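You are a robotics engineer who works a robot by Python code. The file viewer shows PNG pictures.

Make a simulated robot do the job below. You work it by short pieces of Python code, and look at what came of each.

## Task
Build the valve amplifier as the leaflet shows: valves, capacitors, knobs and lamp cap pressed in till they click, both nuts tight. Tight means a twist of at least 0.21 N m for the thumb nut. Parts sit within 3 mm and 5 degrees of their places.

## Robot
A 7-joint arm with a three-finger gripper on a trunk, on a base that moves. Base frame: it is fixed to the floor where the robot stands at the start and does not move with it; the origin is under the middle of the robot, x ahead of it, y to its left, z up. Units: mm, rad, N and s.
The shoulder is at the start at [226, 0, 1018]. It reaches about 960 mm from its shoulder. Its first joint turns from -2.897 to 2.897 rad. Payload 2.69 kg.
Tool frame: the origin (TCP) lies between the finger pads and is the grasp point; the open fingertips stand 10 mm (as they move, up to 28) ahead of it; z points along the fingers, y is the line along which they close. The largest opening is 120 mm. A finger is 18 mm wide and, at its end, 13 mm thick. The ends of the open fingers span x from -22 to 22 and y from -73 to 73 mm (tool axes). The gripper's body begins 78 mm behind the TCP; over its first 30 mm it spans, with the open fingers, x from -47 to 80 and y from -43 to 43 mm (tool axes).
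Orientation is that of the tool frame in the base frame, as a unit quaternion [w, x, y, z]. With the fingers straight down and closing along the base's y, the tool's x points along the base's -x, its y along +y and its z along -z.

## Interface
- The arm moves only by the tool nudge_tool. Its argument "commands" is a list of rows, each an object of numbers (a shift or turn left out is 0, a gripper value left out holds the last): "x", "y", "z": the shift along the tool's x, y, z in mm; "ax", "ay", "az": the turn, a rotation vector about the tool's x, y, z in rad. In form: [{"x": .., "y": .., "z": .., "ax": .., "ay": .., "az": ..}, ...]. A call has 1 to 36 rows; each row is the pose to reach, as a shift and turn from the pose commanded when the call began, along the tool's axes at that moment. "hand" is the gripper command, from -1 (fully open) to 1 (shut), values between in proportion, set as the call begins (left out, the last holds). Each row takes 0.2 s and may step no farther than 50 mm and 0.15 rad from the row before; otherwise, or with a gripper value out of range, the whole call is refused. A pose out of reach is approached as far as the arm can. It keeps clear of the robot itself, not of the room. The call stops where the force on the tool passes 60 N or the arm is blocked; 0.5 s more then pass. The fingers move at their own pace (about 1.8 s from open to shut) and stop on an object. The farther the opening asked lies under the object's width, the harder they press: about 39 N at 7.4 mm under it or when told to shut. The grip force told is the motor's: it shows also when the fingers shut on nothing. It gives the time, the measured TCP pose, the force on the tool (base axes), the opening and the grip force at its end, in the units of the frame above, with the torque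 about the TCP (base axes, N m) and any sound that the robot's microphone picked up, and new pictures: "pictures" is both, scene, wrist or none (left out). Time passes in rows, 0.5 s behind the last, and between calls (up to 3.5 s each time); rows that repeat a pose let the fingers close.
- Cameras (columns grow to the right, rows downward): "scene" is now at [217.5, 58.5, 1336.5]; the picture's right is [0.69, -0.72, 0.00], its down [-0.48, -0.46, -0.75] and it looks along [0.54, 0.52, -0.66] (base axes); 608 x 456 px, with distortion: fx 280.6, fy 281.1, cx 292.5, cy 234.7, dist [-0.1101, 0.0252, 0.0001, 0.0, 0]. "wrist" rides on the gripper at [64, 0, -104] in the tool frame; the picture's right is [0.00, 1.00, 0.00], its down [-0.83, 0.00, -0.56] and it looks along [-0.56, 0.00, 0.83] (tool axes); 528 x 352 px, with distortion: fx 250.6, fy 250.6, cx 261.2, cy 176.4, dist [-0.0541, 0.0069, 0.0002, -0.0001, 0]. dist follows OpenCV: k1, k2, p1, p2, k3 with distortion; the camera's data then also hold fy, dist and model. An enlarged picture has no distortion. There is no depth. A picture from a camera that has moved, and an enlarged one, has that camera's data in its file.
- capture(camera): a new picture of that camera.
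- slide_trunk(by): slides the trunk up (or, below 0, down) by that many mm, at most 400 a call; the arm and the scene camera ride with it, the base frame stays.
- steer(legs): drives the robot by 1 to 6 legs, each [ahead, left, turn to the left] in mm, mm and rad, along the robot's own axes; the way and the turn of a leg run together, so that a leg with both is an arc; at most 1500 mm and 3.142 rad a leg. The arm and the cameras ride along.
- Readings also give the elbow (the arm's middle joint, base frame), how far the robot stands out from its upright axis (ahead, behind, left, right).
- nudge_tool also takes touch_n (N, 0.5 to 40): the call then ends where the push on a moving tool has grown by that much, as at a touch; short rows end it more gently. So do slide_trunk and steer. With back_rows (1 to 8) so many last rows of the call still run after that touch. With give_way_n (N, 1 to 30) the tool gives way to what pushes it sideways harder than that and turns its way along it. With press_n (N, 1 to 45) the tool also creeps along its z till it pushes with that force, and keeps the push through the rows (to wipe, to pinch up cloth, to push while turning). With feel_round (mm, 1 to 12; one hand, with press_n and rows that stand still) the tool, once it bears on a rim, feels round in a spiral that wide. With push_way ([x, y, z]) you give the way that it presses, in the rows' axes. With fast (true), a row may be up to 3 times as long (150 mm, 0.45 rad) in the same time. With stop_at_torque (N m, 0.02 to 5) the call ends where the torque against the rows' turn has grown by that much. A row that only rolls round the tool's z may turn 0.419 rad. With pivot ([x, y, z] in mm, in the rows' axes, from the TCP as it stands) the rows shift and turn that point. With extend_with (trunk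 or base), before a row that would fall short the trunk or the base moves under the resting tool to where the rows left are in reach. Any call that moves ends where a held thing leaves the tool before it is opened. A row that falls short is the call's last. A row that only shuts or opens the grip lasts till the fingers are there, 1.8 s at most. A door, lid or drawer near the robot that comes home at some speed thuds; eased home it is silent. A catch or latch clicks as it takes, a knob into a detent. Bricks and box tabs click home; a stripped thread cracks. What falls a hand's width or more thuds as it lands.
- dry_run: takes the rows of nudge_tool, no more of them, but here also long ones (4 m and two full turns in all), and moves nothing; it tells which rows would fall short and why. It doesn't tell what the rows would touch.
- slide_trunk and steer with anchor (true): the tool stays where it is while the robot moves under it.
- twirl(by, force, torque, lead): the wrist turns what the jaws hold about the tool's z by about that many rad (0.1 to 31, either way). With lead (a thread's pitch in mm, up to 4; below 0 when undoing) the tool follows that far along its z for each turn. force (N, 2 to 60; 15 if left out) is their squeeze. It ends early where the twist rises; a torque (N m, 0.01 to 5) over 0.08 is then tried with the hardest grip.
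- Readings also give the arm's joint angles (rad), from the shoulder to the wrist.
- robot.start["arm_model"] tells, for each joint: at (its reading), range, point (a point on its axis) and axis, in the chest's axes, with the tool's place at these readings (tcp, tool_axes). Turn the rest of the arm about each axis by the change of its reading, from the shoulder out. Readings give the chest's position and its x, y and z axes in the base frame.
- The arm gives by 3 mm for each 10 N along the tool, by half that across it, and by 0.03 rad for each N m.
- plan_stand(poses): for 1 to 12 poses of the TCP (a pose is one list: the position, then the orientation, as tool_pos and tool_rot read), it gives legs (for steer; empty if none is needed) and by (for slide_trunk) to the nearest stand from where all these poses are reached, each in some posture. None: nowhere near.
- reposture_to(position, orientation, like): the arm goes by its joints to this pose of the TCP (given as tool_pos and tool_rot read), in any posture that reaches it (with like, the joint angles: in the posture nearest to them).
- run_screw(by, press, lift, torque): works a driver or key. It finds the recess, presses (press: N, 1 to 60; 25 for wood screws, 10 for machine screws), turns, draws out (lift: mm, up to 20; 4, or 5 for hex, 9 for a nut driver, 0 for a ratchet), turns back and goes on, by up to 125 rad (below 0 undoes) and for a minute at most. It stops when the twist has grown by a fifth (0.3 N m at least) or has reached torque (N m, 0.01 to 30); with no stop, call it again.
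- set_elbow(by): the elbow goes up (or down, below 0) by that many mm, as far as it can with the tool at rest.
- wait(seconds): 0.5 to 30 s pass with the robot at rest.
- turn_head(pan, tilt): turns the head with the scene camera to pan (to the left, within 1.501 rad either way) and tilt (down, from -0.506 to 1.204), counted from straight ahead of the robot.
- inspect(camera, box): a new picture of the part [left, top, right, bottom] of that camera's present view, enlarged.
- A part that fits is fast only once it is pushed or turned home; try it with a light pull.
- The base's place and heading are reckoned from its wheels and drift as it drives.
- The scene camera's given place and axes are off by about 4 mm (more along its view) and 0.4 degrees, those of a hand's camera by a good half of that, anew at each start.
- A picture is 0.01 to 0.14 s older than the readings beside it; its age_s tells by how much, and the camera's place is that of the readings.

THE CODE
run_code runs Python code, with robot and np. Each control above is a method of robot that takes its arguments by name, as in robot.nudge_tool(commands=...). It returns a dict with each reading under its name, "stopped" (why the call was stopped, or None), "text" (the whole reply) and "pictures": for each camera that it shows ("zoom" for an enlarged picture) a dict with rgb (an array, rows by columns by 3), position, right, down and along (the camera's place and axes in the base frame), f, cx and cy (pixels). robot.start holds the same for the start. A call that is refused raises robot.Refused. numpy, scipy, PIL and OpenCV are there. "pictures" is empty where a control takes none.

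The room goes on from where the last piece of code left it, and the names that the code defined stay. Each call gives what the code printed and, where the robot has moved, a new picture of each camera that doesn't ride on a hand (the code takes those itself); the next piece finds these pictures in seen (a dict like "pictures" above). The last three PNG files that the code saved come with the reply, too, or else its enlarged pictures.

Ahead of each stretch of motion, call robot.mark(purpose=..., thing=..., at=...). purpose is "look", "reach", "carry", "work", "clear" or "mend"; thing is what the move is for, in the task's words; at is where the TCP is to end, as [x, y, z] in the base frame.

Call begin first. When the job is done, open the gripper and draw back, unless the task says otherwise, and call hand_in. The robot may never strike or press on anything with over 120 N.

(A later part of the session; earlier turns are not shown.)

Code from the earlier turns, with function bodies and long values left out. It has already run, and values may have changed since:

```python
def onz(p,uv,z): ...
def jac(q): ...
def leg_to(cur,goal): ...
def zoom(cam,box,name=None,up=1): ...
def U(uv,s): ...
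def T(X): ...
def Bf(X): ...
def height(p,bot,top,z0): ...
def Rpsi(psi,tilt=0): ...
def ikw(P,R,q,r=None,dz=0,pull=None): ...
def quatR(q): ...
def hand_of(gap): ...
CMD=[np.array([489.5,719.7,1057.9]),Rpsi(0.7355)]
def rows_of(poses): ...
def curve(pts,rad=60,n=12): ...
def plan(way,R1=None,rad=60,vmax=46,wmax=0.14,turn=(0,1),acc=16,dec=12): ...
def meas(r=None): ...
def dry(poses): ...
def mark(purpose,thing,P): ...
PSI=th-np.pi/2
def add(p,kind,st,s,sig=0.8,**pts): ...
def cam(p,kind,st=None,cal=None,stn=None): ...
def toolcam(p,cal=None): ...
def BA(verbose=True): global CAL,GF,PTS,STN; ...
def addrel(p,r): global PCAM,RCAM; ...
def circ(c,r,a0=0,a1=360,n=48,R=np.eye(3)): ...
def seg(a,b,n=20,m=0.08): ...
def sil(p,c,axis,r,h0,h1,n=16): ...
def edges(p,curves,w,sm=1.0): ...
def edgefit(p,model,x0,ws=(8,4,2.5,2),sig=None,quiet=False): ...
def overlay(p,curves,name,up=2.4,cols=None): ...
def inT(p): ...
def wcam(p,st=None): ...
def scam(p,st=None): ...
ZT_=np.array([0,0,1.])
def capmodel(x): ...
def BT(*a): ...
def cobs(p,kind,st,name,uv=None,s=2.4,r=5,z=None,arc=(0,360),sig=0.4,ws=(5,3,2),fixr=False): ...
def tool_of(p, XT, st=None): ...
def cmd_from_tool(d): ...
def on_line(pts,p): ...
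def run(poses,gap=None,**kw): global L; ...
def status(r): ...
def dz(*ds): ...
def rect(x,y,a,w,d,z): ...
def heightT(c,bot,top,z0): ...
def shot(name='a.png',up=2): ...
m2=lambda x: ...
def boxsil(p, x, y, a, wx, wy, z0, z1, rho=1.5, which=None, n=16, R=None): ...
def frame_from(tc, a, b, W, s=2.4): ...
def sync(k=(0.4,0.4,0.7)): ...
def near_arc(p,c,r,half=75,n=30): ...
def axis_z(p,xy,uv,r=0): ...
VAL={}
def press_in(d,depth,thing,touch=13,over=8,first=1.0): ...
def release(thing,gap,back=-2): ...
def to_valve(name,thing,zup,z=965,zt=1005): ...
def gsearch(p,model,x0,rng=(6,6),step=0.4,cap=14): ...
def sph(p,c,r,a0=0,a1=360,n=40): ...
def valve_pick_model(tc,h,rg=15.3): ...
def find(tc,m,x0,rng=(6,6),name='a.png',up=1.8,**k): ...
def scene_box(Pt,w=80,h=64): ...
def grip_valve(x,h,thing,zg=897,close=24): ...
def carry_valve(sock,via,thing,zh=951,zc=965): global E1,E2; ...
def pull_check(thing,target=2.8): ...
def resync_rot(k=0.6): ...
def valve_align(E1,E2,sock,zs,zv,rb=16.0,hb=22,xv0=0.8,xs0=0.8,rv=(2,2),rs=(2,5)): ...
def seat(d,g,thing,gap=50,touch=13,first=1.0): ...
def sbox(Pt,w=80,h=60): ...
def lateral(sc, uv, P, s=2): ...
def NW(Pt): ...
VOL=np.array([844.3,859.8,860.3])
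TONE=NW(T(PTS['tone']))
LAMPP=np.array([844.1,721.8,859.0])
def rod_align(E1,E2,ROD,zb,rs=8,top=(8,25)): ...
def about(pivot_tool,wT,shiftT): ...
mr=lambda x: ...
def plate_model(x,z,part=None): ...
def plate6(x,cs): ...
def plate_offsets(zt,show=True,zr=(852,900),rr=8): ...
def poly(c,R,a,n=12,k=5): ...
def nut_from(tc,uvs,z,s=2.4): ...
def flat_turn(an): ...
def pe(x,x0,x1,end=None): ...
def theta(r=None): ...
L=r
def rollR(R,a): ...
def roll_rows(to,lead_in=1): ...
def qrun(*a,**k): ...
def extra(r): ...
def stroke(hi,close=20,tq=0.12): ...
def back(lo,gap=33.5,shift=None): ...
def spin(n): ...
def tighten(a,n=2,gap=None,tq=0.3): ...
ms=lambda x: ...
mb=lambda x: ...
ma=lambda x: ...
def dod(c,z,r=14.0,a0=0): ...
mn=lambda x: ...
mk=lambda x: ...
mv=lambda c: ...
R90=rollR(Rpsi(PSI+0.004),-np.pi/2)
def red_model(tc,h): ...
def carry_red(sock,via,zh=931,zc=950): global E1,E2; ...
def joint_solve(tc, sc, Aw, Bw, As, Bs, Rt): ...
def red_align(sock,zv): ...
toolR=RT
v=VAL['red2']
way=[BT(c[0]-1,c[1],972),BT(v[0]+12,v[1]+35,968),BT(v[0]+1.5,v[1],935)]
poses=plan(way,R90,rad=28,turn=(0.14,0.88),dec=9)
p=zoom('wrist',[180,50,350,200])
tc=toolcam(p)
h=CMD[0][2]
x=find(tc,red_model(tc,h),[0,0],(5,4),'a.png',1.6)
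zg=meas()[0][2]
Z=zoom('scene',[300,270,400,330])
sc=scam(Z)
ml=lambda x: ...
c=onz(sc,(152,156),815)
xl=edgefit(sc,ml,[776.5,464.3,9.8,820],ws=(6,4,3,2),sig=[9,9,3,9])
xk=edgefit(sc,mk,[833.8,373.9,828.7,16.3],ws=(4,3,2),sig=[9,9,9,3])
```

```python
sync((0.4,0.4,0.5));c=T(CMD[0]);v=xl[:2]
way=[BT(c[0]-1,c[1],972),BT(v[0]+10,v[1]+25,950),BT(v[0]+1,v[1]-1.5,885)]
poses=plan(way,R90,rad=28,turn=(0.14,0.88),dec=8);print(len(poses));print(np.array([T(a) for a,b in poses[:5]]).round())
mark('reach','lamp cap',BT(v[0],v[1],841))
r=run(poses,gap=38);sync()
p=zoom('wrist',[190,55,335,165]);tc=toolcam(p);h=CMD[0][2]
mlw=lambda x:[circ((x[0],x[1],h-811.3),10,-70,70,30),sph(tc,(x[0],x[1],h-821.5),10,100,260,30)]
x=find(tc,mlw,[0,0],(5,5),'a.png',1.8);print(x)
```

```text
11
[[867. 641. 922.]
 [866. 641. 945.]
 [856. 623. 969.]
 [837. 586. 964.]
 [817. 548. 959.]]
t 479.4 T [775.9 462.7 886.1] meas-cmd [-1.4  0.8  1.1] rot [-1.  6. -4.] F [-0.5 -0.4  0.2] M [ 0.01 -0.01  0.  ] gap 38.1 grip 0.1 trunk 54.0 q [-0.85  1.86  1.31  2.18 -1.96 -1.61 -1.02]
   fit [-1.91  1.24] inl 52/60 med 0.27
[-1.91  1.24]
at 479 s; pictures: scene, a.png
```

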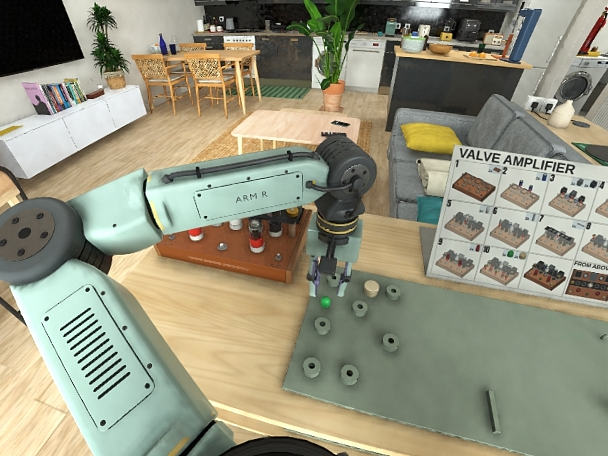

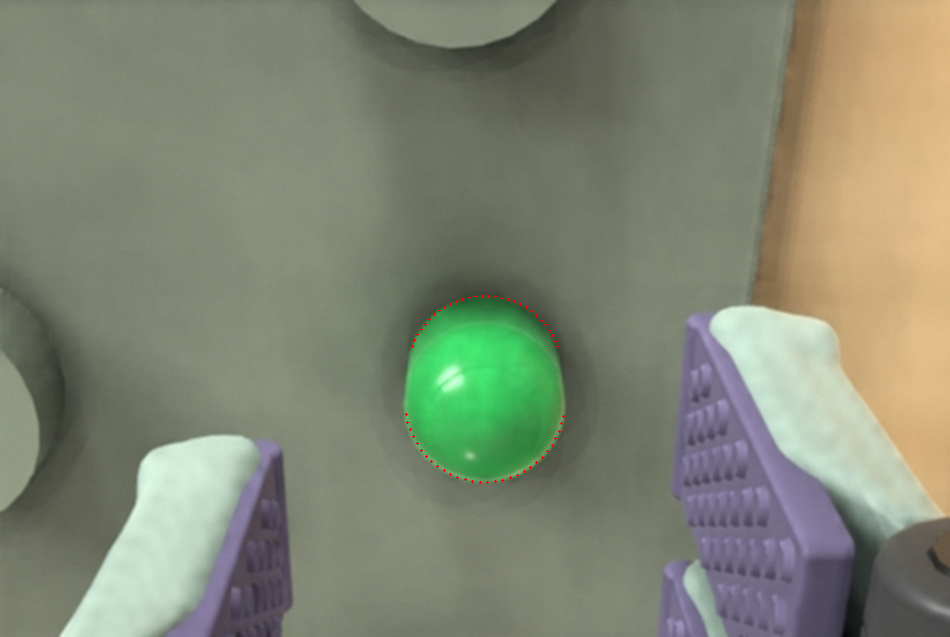

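```python
grip_valve([x[0]+0.5,x[1]],h,'lamp cap',zg=840.7,close=11.5)
zg=meas()[0][2]
p=zoom('wrist',[190,70,335,180],'a.png',1.8);E2=zoom('scene',sbox((776,463,822),26,26),'b.png',1.5)
```

```text
t 480.7 T [779.3 463.  840.6] meas-cmd [ 0.4 -0.5 -0.1] rot [-2.  9. -6.] F [-1.2  0.6 -0.1] M [ 0.03  0.05 -0.03] gap 38.1 grip 0.0 trunk 54.0 q [-0.84  1.8   1.41  2.21 -1.86 -1.56 -1.03]
t 481.9 T [779.2 463.5 840.8] meas-cmd [0.3 0.  0.1] rot [-2.  9. -6.] F [-0.1  0.1 -0.2] M [-0.04  0.03 -0.01] gap 18.9 grip 27.0 trunk 54.0 q [-0.84  1.8   1.41  2.21 -1.86 -1.56 -1.03]
at 482 s; pictures: scene, a.png, b.png
```

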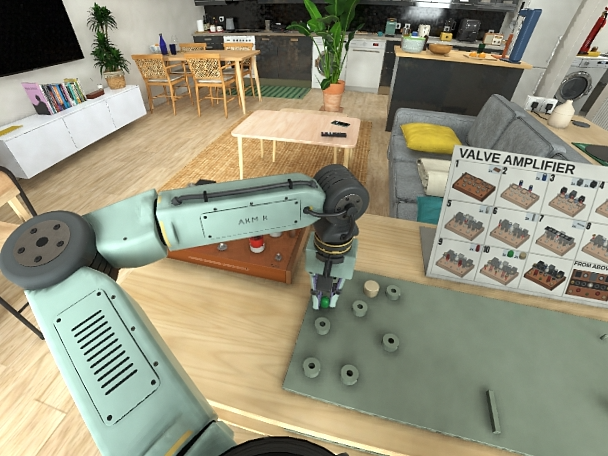

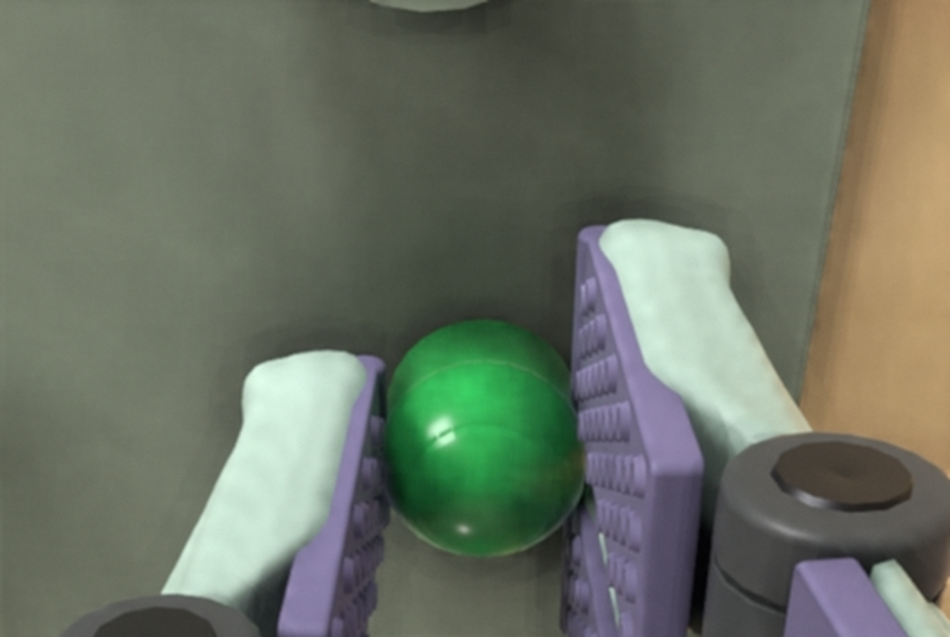

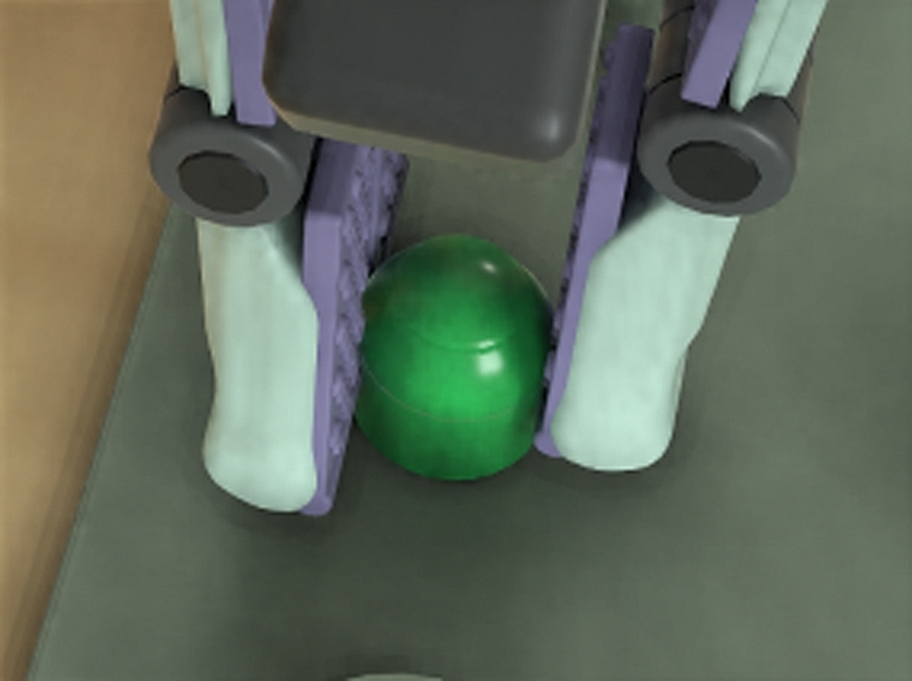

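```python
zv=zg-811.2;print(LAMPP,VOL,TONE)
c=T(CMD[0]);P=BT(844.1+0.3,721.8-0.8,896)
ps=plan([BT(c[0],c[1],912),BT(795,690,922),P+[0,0,16],P],rad=32,acc=8,dec=7);print(np.array([T(a) for a,b in ps]).round())
mark('carry','lamp cap',P);run(ps)
E1=zoom('wrist',[205,70,320,160],'a.png',2);E2=zoom('scene',sbox((844,722,862),26,26),'b.png',2)
```

```text
[844.1 721.8 859. ] [844.3 859.8 860.3] [844.94 584.3  859.99]
[[779. 463. 846.]
 [779. 463. 859.]
 [779. 463. 879.]
 [779. 471. 904.]
 [782. 503. 914.]
 [785. 544. 916.]
 [788. 588. 917.]
 [791. 630. 919.]
 [794. 666. 921.]
 [806. 693. 920.]
 [824. 708. 916.]
 [838. 717. 910.]
 [844. 721. 901.]
 [844. 721. 896.]]
t 485.1 T [845.5 722.1 898.1] meas-cmd [1.1 1.1 2.1] rot [-2.  9. -6.] F [ 0.3 -0.6 -0.1] M [-0.05  0.02 -0.01] gap 18.9 grip 26.0 trunk 54.0 q [-1.06  1.81  1.4   1.64 -1.82 -1.72 -0.27]
at 485 s; pictures: scene, a.png, b.png
```

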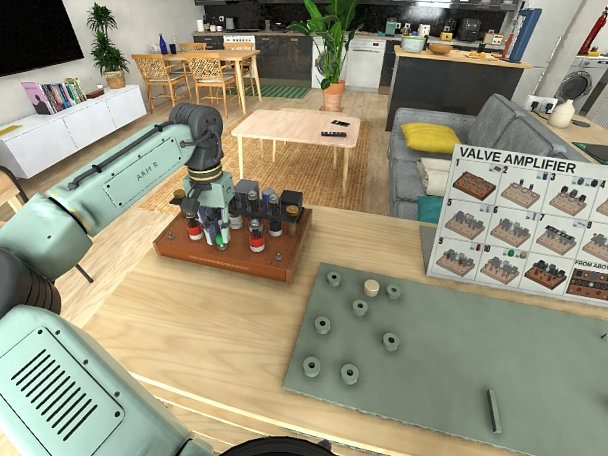

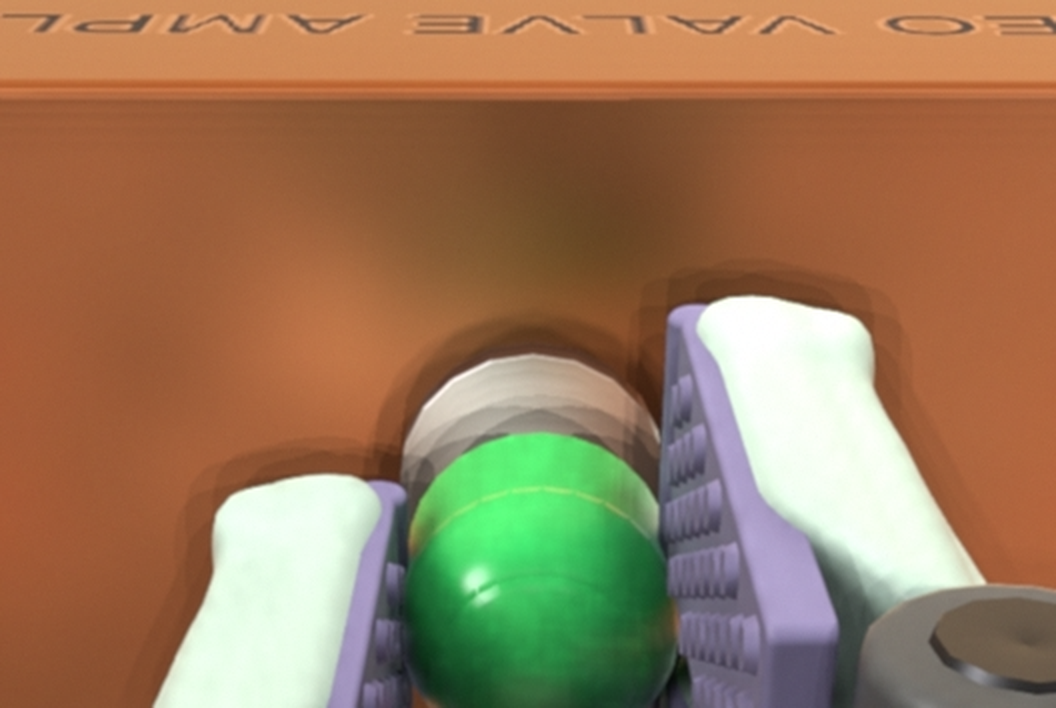

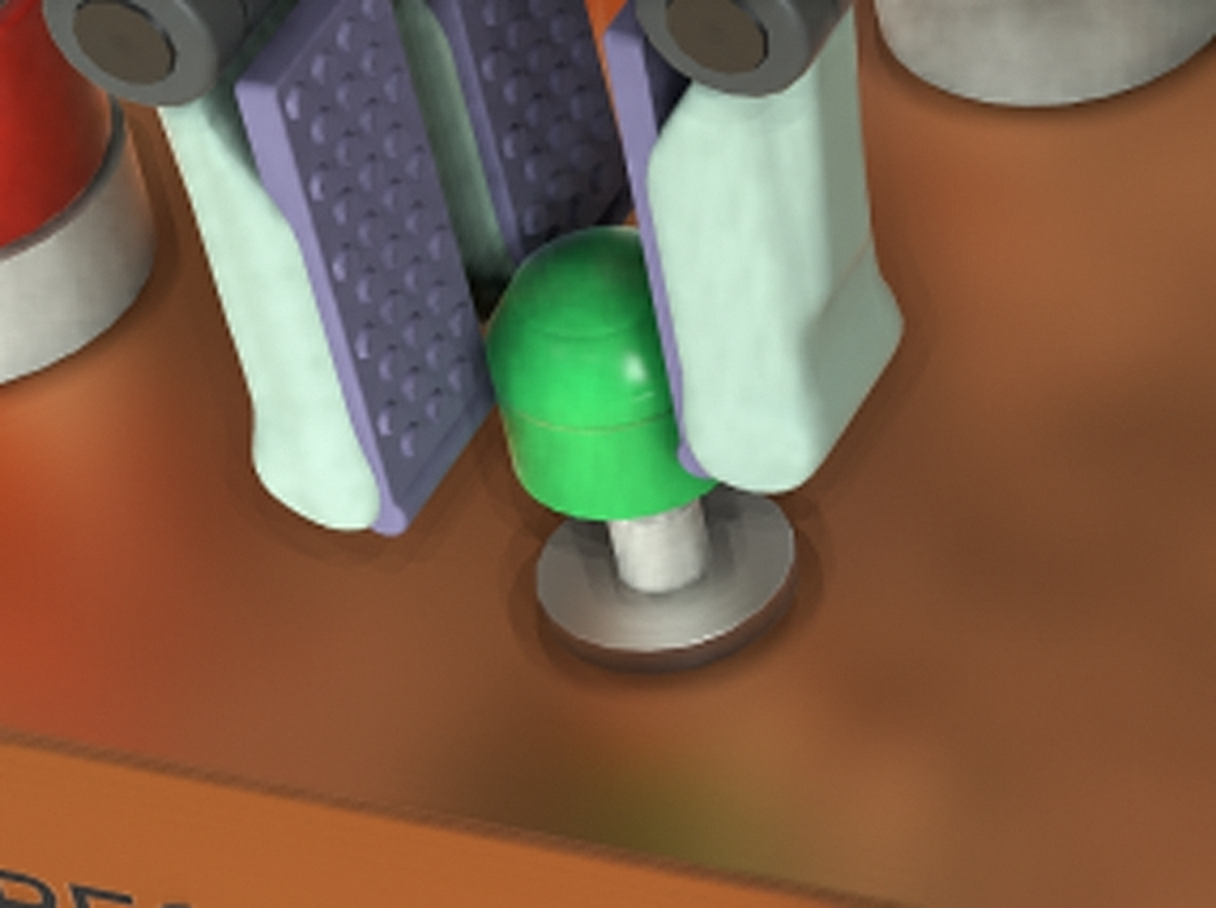

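```python
tc=toolcam(E1);sc=scam(E2);h=meas()[0][2];zd=850.2
md=lambda x:[near_arc(sc,np.array([x[0],x[1],zd]),x[2],115,50)]
c0_=onz(sc,U((666,567),2),zd);ys=edgefit(sc,md,[c0_[0],c0_[1],11],ws=(6,4,3,2),sig=[9,9,3]);rd=ys[2]
zs=h-850.8;zb=zd+zs-zv
mc=lambda x:[circ((x[0],x[1],zb),10,125,250,30)]+sil(sc,[x[0],x[1],zb],ZT_,10,1,9,8)[:1]
c1_=onz(sc,U((622,447),2),zb);yv=find(sc,mc,c1_[:2],(4,3),None)
overlay(sc,md(ys)+mc(yv),'b.png',1.6)
m=lambda x:[circ((x[0],x[1],zv),10,-60,60)]
xv=find(tc,m,[0,1],(2,2),None)
ms=lambda x:[circ((x[0],x[1],zs),rd,-75,75)]
xs=find(tc,ms,[0,0],(4,4),None);overlay(tc,m(xv)+ms(xs),'a.png',1.6)
print('wrist',xs-xv,'scene',ys[:2]-yv,zs-zv)
d=joint_solve(tc,sc,[*xv,zv],[*xs,zs],[*yv,zb],[*ys[:2],zd],toolR())
```

```text
fit [843.7  721.42  10.93] inl 50/50 med 0.24
   fit [840.53 719.65] inl 30/38 med 0.11
   fit [1.27 0.65] inl 48/48 med 0.09
   fit [0.   0.22] inl 44/48 med 0.24
wrist [-1.26 -0.43] scene [3.17 1.77] 17.70000000000016
  joint [ 0.27 -0.51 13.94] res [-0.06  0.07 -0.08  0.04]
at 485 s; pictures: b.png, a.png
```

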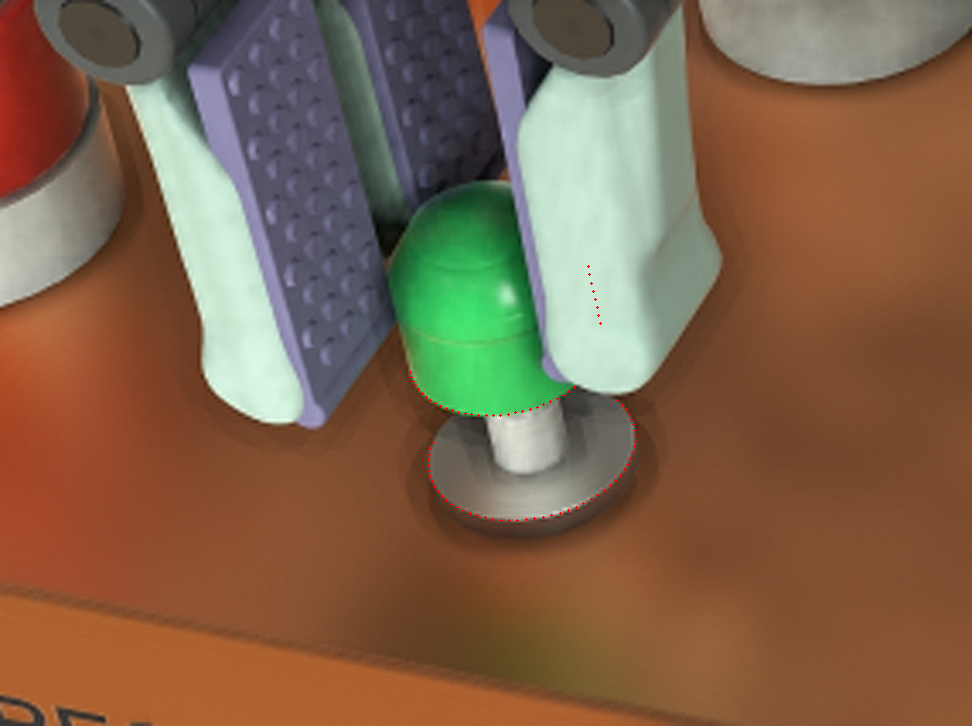

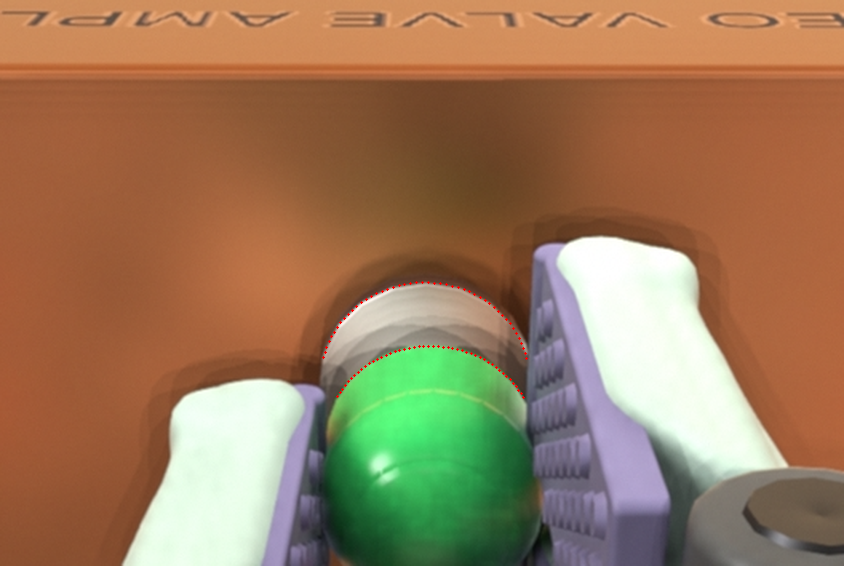

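```python
r=press_in([0.1,-0.6],14.5,'lamp cap',touch=13)
E2=zoom('scene',sbox((844,722,858),26,26),'b.png',1.6)
```

```text
t 487.3 T [845.1 722.4 881.9] meas-cmd [0.8 2.  0. ] rot [-1.  4. -6.] F [0.2 0.8 1. ] M [-0.03 -0.03  0.03] gap 18.9 grip 26.8 trunk 55.0 q [-1.06  1.78  1.41  1.66 -1.8  -1.71 -0.28]
  >> heard: snap
  >> stopped in row 8: the force on the tool changed by as much as was asked; the commanded pose now lies on the row's line, as far along as the tool got
at 487 s; pictures: scene, b.png
```

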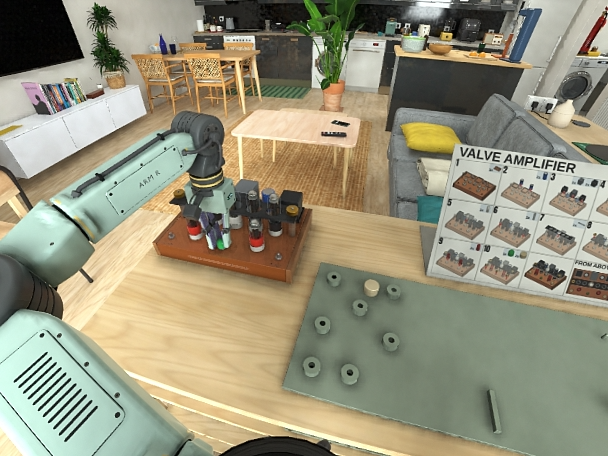

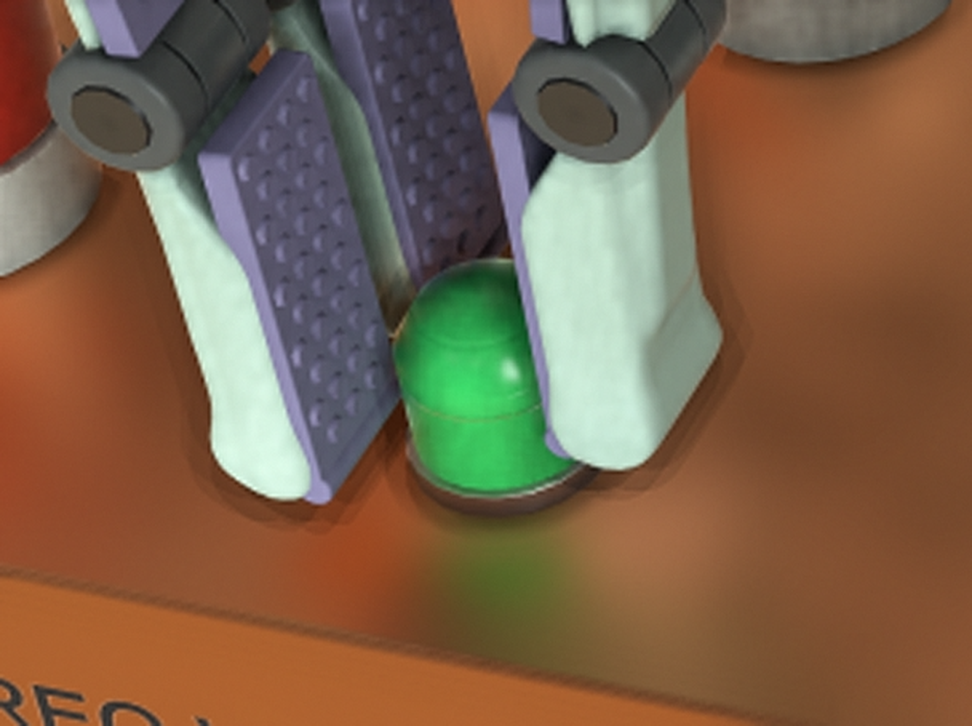

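```python
ok,f=pull_check('lamp cap',target=1.8);assert ok
r=release('lamp cap',44);assert 'pop' not in r['text']
scZ=scam(Z);print([onz(scZ,U(u,2),825).round(1) for u in [(1127,335),(721,521),(403,173)]])
E2=zoom('scene',sbox((844,722,858),26,26),'b.png',1.4)
sync((0.4,0.4,0.5));c=T(CMD[0]);v=xk[:2];R30=rollR(Rpsi(PSI+0.004),np.radians(-30))
way=[BT(c[0]-2,c[1],915),BT(790,690,925),BT(795,560,925),BT(v[0]-5,v[1]+20,915),BT(v[0],v[1]-1.5,882)]
poses=plan(way,R30,rad=30,turn=(0.35,0.92),dec=8);print(len(poses));print(np.array([T(a) for a,b in poses]).round())
```

```text
t 487.9 T [845.1 722.4 881.9] meas-cmd [ 0.8  2.  -1.3] rot [-1.  4. -6.] F [ 0.1 -0.  -1.8] M [0.   0.03 0.  ] gap 18.9 grip 27.2 trunk 55.0 q [-1.06  1.78  1.41  1.66 -1.8  -1.71 -0.28]
   pull -1.8 held
t 488.7 T [845.6 721.3 883.9] meas-cmd [1.3 0.9 0.7] rot [-1.  4. -6.] F [-0.2 -0.1 -0.7] M [ 0.   -0.02  0.04] gap 43.9 grip 0.1 trunk 55.0 q [-1.06  1.78  1.41  1.66 -1.8  -1.71 -0.28]
[array([835.5, 326.4, 825. ]), array([778. , 392.9, 825. ]), array([839.7, 455.9, 825. ])]
15
[[844. 720. 893.]
 [832. 714. 914.]
 [800. 692. 923.]
 [792. 649. 925.]
 [793. 610. 925.]
 [794. 579. 925.]
 [798. 548. 924.]
 [804. 518. 922.]
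 [810. 488. 921.]
 [816. 457. 919.]
 [822. 427. 917.]
 [828. 400. 911.]
 [831. 383. 898.]
 [833. 375. 887.]
 [834. 372. 882.]]
at 489 s; pictures: scene, b.png
```

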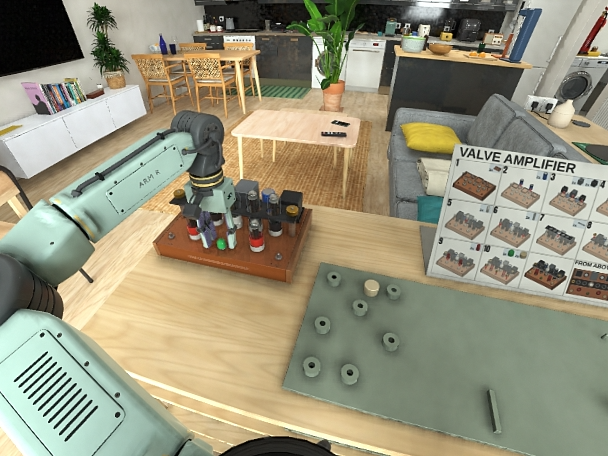

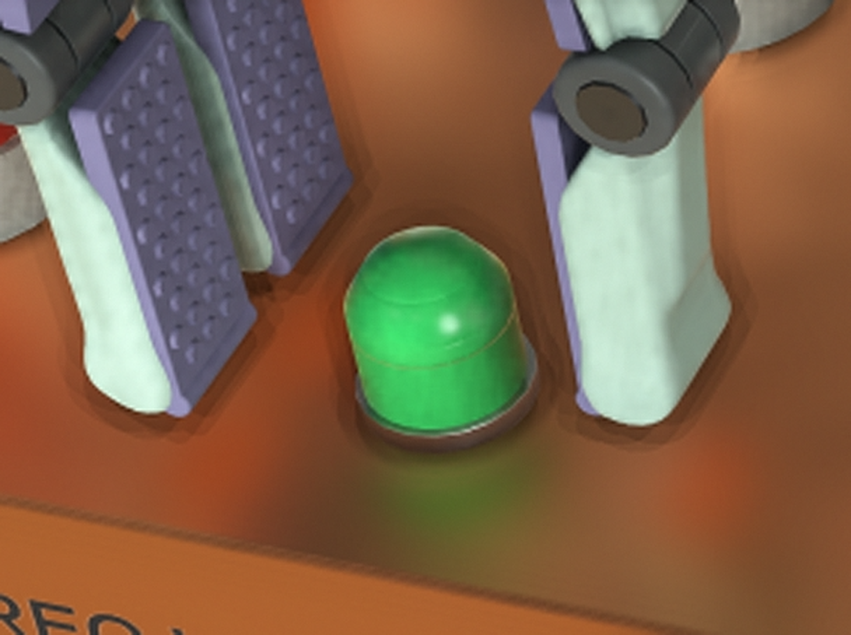

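```python
mark('reach','knob',BT(v[0],v[1],841))
r=run(poses,gap=48);sync()
p=zoom('wrist',[180,50,350,180]);tc=toolcam(p);h=CMD[0][2]
mkw=lambda x:[circ((x[0],x[1],h-811.5),16.2,-65,65,30),circ((x[0],x[1],h-828.6),16,100,260,30)]
x=find(tc,mkw,[0,0],(5,5),'a.png',1.8);print(x)
```

```text
t 492.2 T [831.8 371.  881.6] meas-cmd [-1.8 -1.2 -0.4] rot [ 3.  3. -6.] F [0.4 0.1 0.3] M [-0.01  0.01  0.  ] gap 47.9 grip 0.0 trunk 55.0 q [-0.5   1.81  1.36  1.98 -1.87 -1.67 -0.12]
   fit [0.4  4.02] inl 52/60 med 0.36
[0.4  4.02]
at 492 s; pictures: scene, a.png
```

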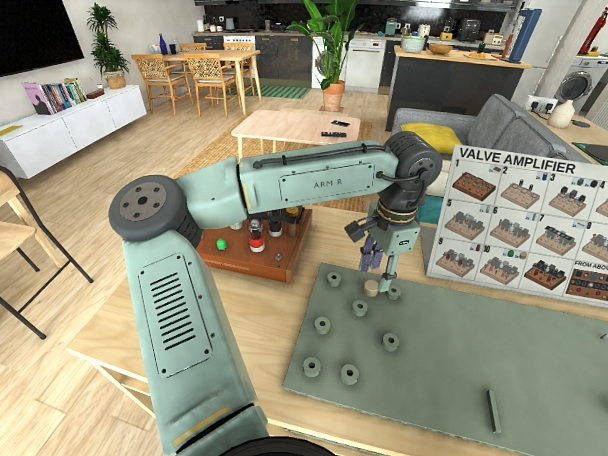

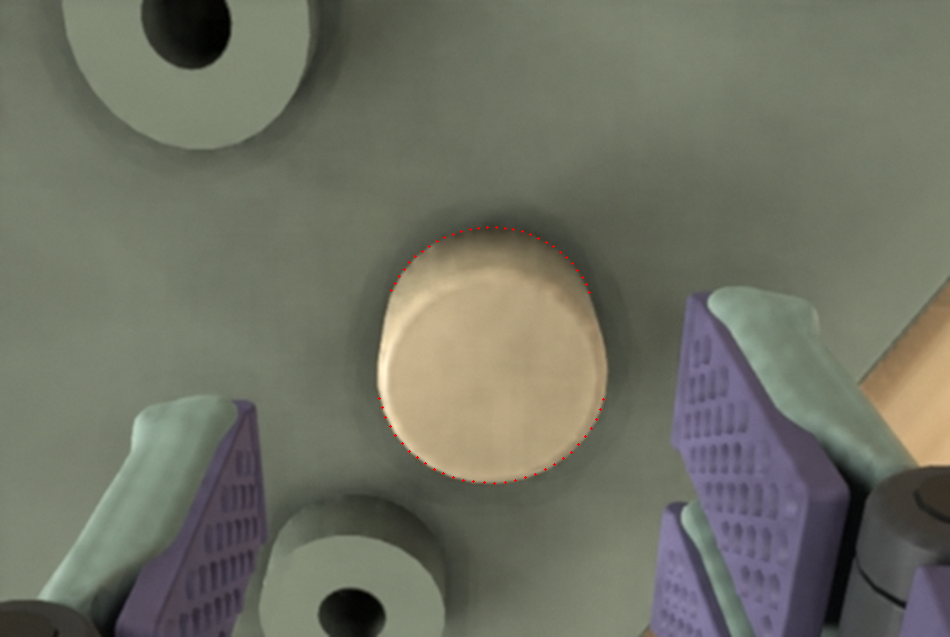

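```python
grip_valve([x[0]+0.6,x[1]+0.3],h,'knob',zg=840.8,close=24.5)
zg=meas()[0][2];zv=zg-811.2;assert 30<L['finger_gap']<35
c=T(CMD[0]);P=BT(VOL[0],VOL[1],908)-R30[:,0]*12
ps=plan([BT(c[0],c[1],915),BT(790,560,925),BT(785,845,928),P+[0,0,8],P],rad=40,acc=8,dec=7);print(np.array([T(a) for a,b in ps]).round())
dry(ps)
```

```text
t 493.5 T [836.2 373.2 840.8] meas-cmd [-0.4 -0.9 -0. ] rot [ 1.  4. -2.] F [ 0.4 -0.4  0. ] M [-0.   -0.01  0.  ] gap 47.9 grip 0.1 trunk 55.0 q [-0.5   1.76  1.44  2.   -1.8  -1.61 -0.12]
t 494.6 T [837.7 373.1 841.7] meas-cmd [ 1.2 -0.9  0.9] rot [ 1.  4. -2.] F [ 0.2 -0.   0. ] M [ 0.   -0.02  0.01] gap 31.4 grip 29.7 trunk 55.0 q [-0.5   1.76  1.44  2.   -1.8  -1.61 -0.12]
[[837. 374. 847.]
 [837. 374. 860.]
 [836. 374. 881.]
 [834. 385. 907.]
 [826. 418. 917.]
 [815. 460. 920.]
 [804. 503. 922.]
 [794. 547. 924.]
 [790. 592. 925.]
 [789. 637. 926.]
 [788. 681. 926.]
 [787. 726. 927.]
 [786. 771. 927.]
 [786. 809. 928.]
 [796. 839. 926.]
 [819. 847. 922.]
 [837. 849. 917.]
 [848. 849. 912.]
 [850. 849. 908.]]
every row is in reach
at 495 s; pictures: scene
```

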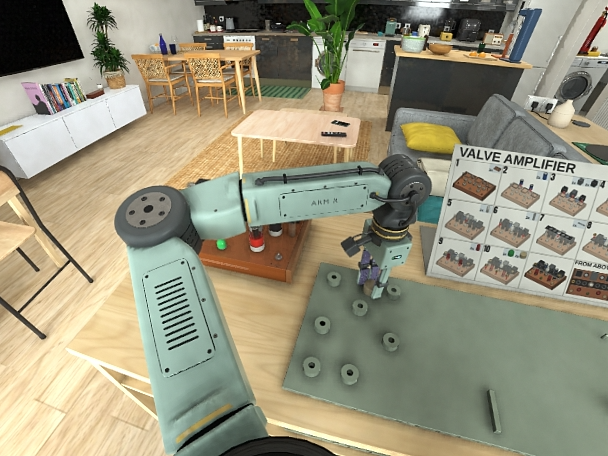

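```python
mark('carry','knob',BT(VOL[0],VOL[1],882));run(ps)
E1=zoom('wrist',[190,55,335,165],'a.png',2);E2=zoom('scene',sbox((846,856,868),34,30),'b.png',2)
```

```text
t 498.7 T [853.4 849.2 909.1] meas-cmd [ 3.  -0.2  1.1] rot [ 1.  4. -2.] F [-0.1  0.6 -0.2] M [0.01 0.02 0.02] gap 31.4 grip 29.5 trunk 55.0 q [-1.03  1.79  1.43  1.26 -1.74 -1.77  1.14]
at 499 s; pictures: scene, a.png, b.png
```

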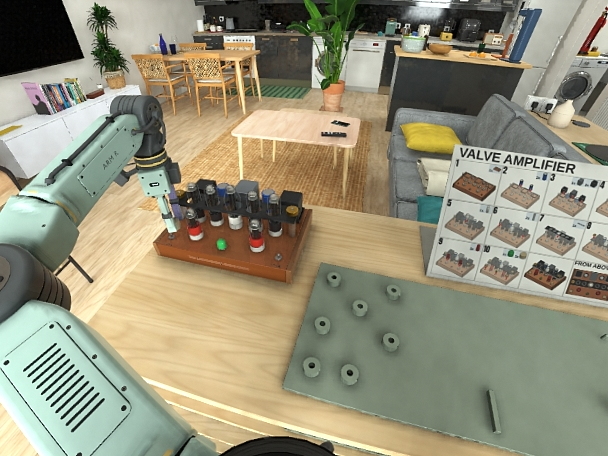

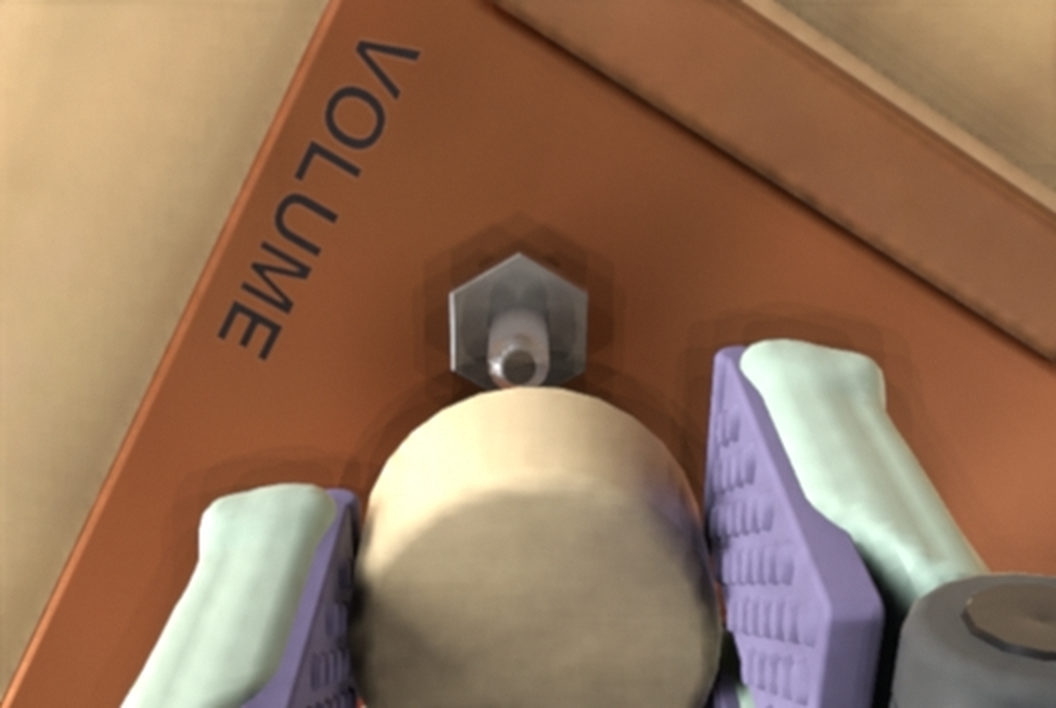

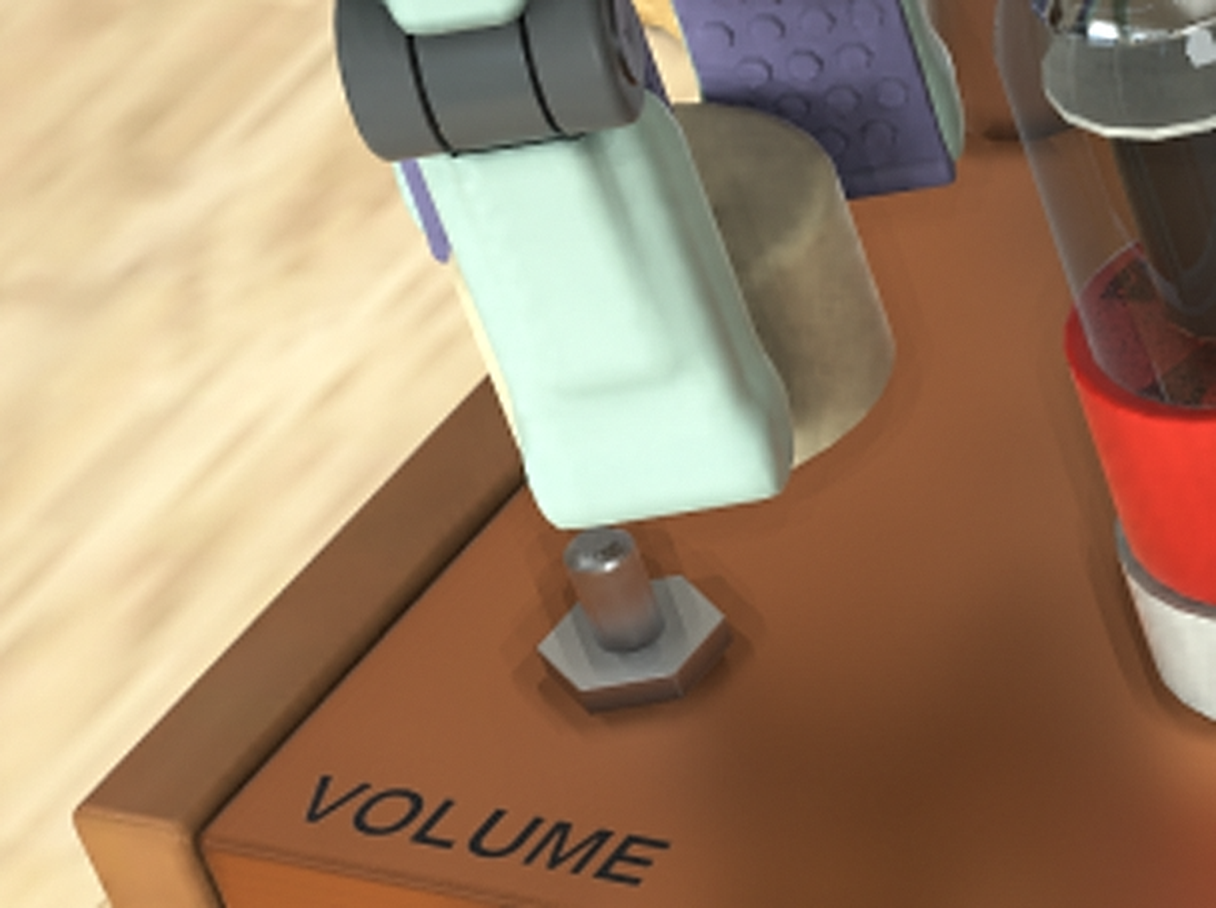

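```python
tc=toolcam(E1);sc=scam(E2);h=meas()[0][2];zs=h-860.8;RK=16.0
m=lambda x:[circ((x[0],x[1],zv),RK,-62,62),circ((x[0],x[1],zv-16.5),RK,75,100,8),circ((x[0],x[1],zv-16.5),RK,-100,-75,8)]
xv=find(tc,m,[0.3,0.6],(2,2),None)
ms=lambda x:[circ((x[0],x[1],zs),2.0)]
st=onz(tc,U((519,366),2),zs);hx=np.array([onz(tc,U(u,2),zs+9.8) for u in [(519,254),(451,293),(587,293),(452,371),(586,372)]])
print('shaft top',st,'hex',hx[1:].mean(0),hx[0]);xs=st[:2]
overlay(tc,m(xv)+ms(xs),'a.png',1.6)
ys=onz(sc,U((601,546),2),860.3);hs=np.array([onz(sc,U(u,2),850.5) for u in [(539,650),(581,691),(677,678),(725,619),(683,575)]]);print(ys,(hs[0]+hs[3])/2,(hs[1]+hs[4])/2)
zb=860.3+zs-zv
mc=lambda x:[circ((x[0],x[1],zb),RK,262,305,16)]+sil(sc,[x[0],x[1],zb],ZT_,RK,1,15,14)[:1]+sil(sc,[x[0],x[1],zb],ZT_,RK,4,13,8)[1:]+[circ((x[0],x[1],zb+17.2),RK-0.4,-50,10,16)]
Pm,Rm=meas();g=T(Pm+Rm@np.r_[xv,zv]);yv=find(sc,mc,g[:2],(5,4),None);overlay(sc,mc(yv)+[circ(ys,2.0)],'b.png',1.6)
print('wrist',xs-xv,'scene',ys[:2]-yv,zs-zv)
d=joint_solve(tc,sc,[*xv,zv],[*xs,zs],[*yv,zb],ys,toolR())
tx0=np.array([onz(tc,U(u,2),zs+12.3) for u in [(359,42),(421,50),(266,359),(220,338)]]);print(tx0)
```

```text
fit [1.   0.33] inl 58/64 med 0.24
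shaft top [12.76 -1.03 48.3 ] hex [12.93 -1.07 58.1 ] [21.   -1.12 58.1 ]
[843.53 859.13 860.3 ] [842.83 858.76 850.5 ] [843.07 858.89 850.5 ]
   fit [848.5  846.26] inl 42/54 med 0.68
wrist [11.76 -1.36] scene [-4.96 12.87] 17.800000000000068
  joint [12.65 -1.34 15.11] res [ 0.02  0.03 -0.03  0.01]
[[ 40.21 -16.57  60.6 ]
 [ 39.54 -10.65  60.6 ]
 [  9.12 -28.08  60.6 ]
 [ 11.36 -32.77  60.6 ]]
at 499 s; pictures: a.png, b.png
```

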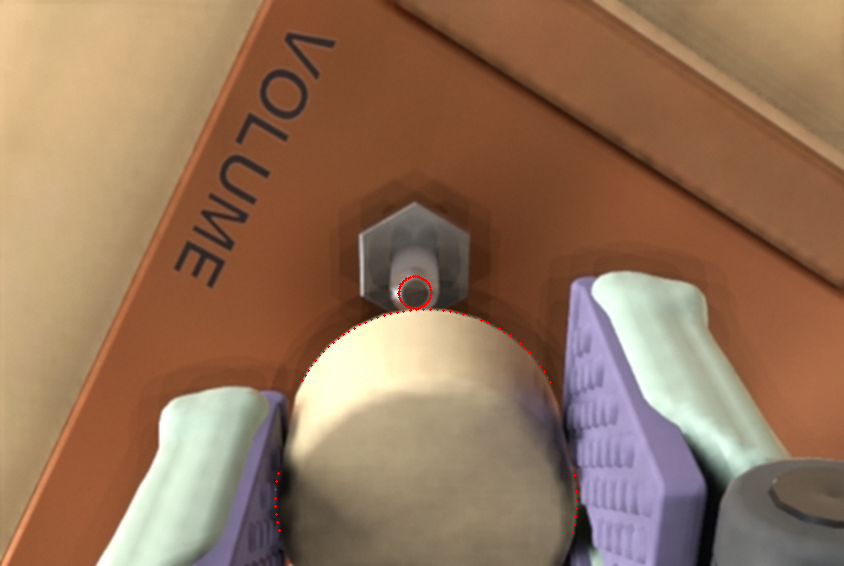

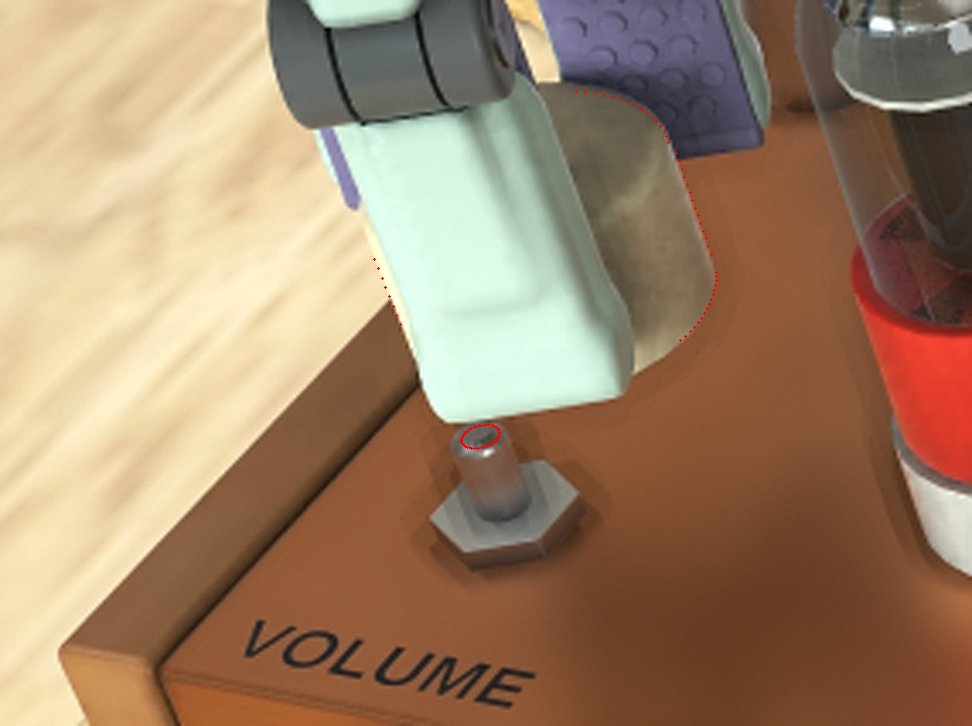

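```python
yv0=yv.copy();zb0=zb;h0=h
P=cmd_from_tool([12.6,-1.5,11]);r=run(plan([P+[0,0,4],P],rad=5,vmax=8,dec=3,acc=5))
E1=zoom('wrist',[190,55,335,165],'a.png',2);E2=zoom('scene',sbox((846,856,868),34,30),'b.png',2)
```

```text
t 499.8 T [843.3 859.9 896.8] meas-cmd [ 0.6  0.4 -0.2] rot [ 1.  4. -2.] F [-0.3  0.2 -0.1] M [ 0.04 -0.01  0.  ] gap 31.4 grip 29.5 trunk 55.0 q [-1.05  1.79  1.45  1.27 -1.75 -1.75  1.16]
at 500 s; pictures: scene, a.png, b.png
```

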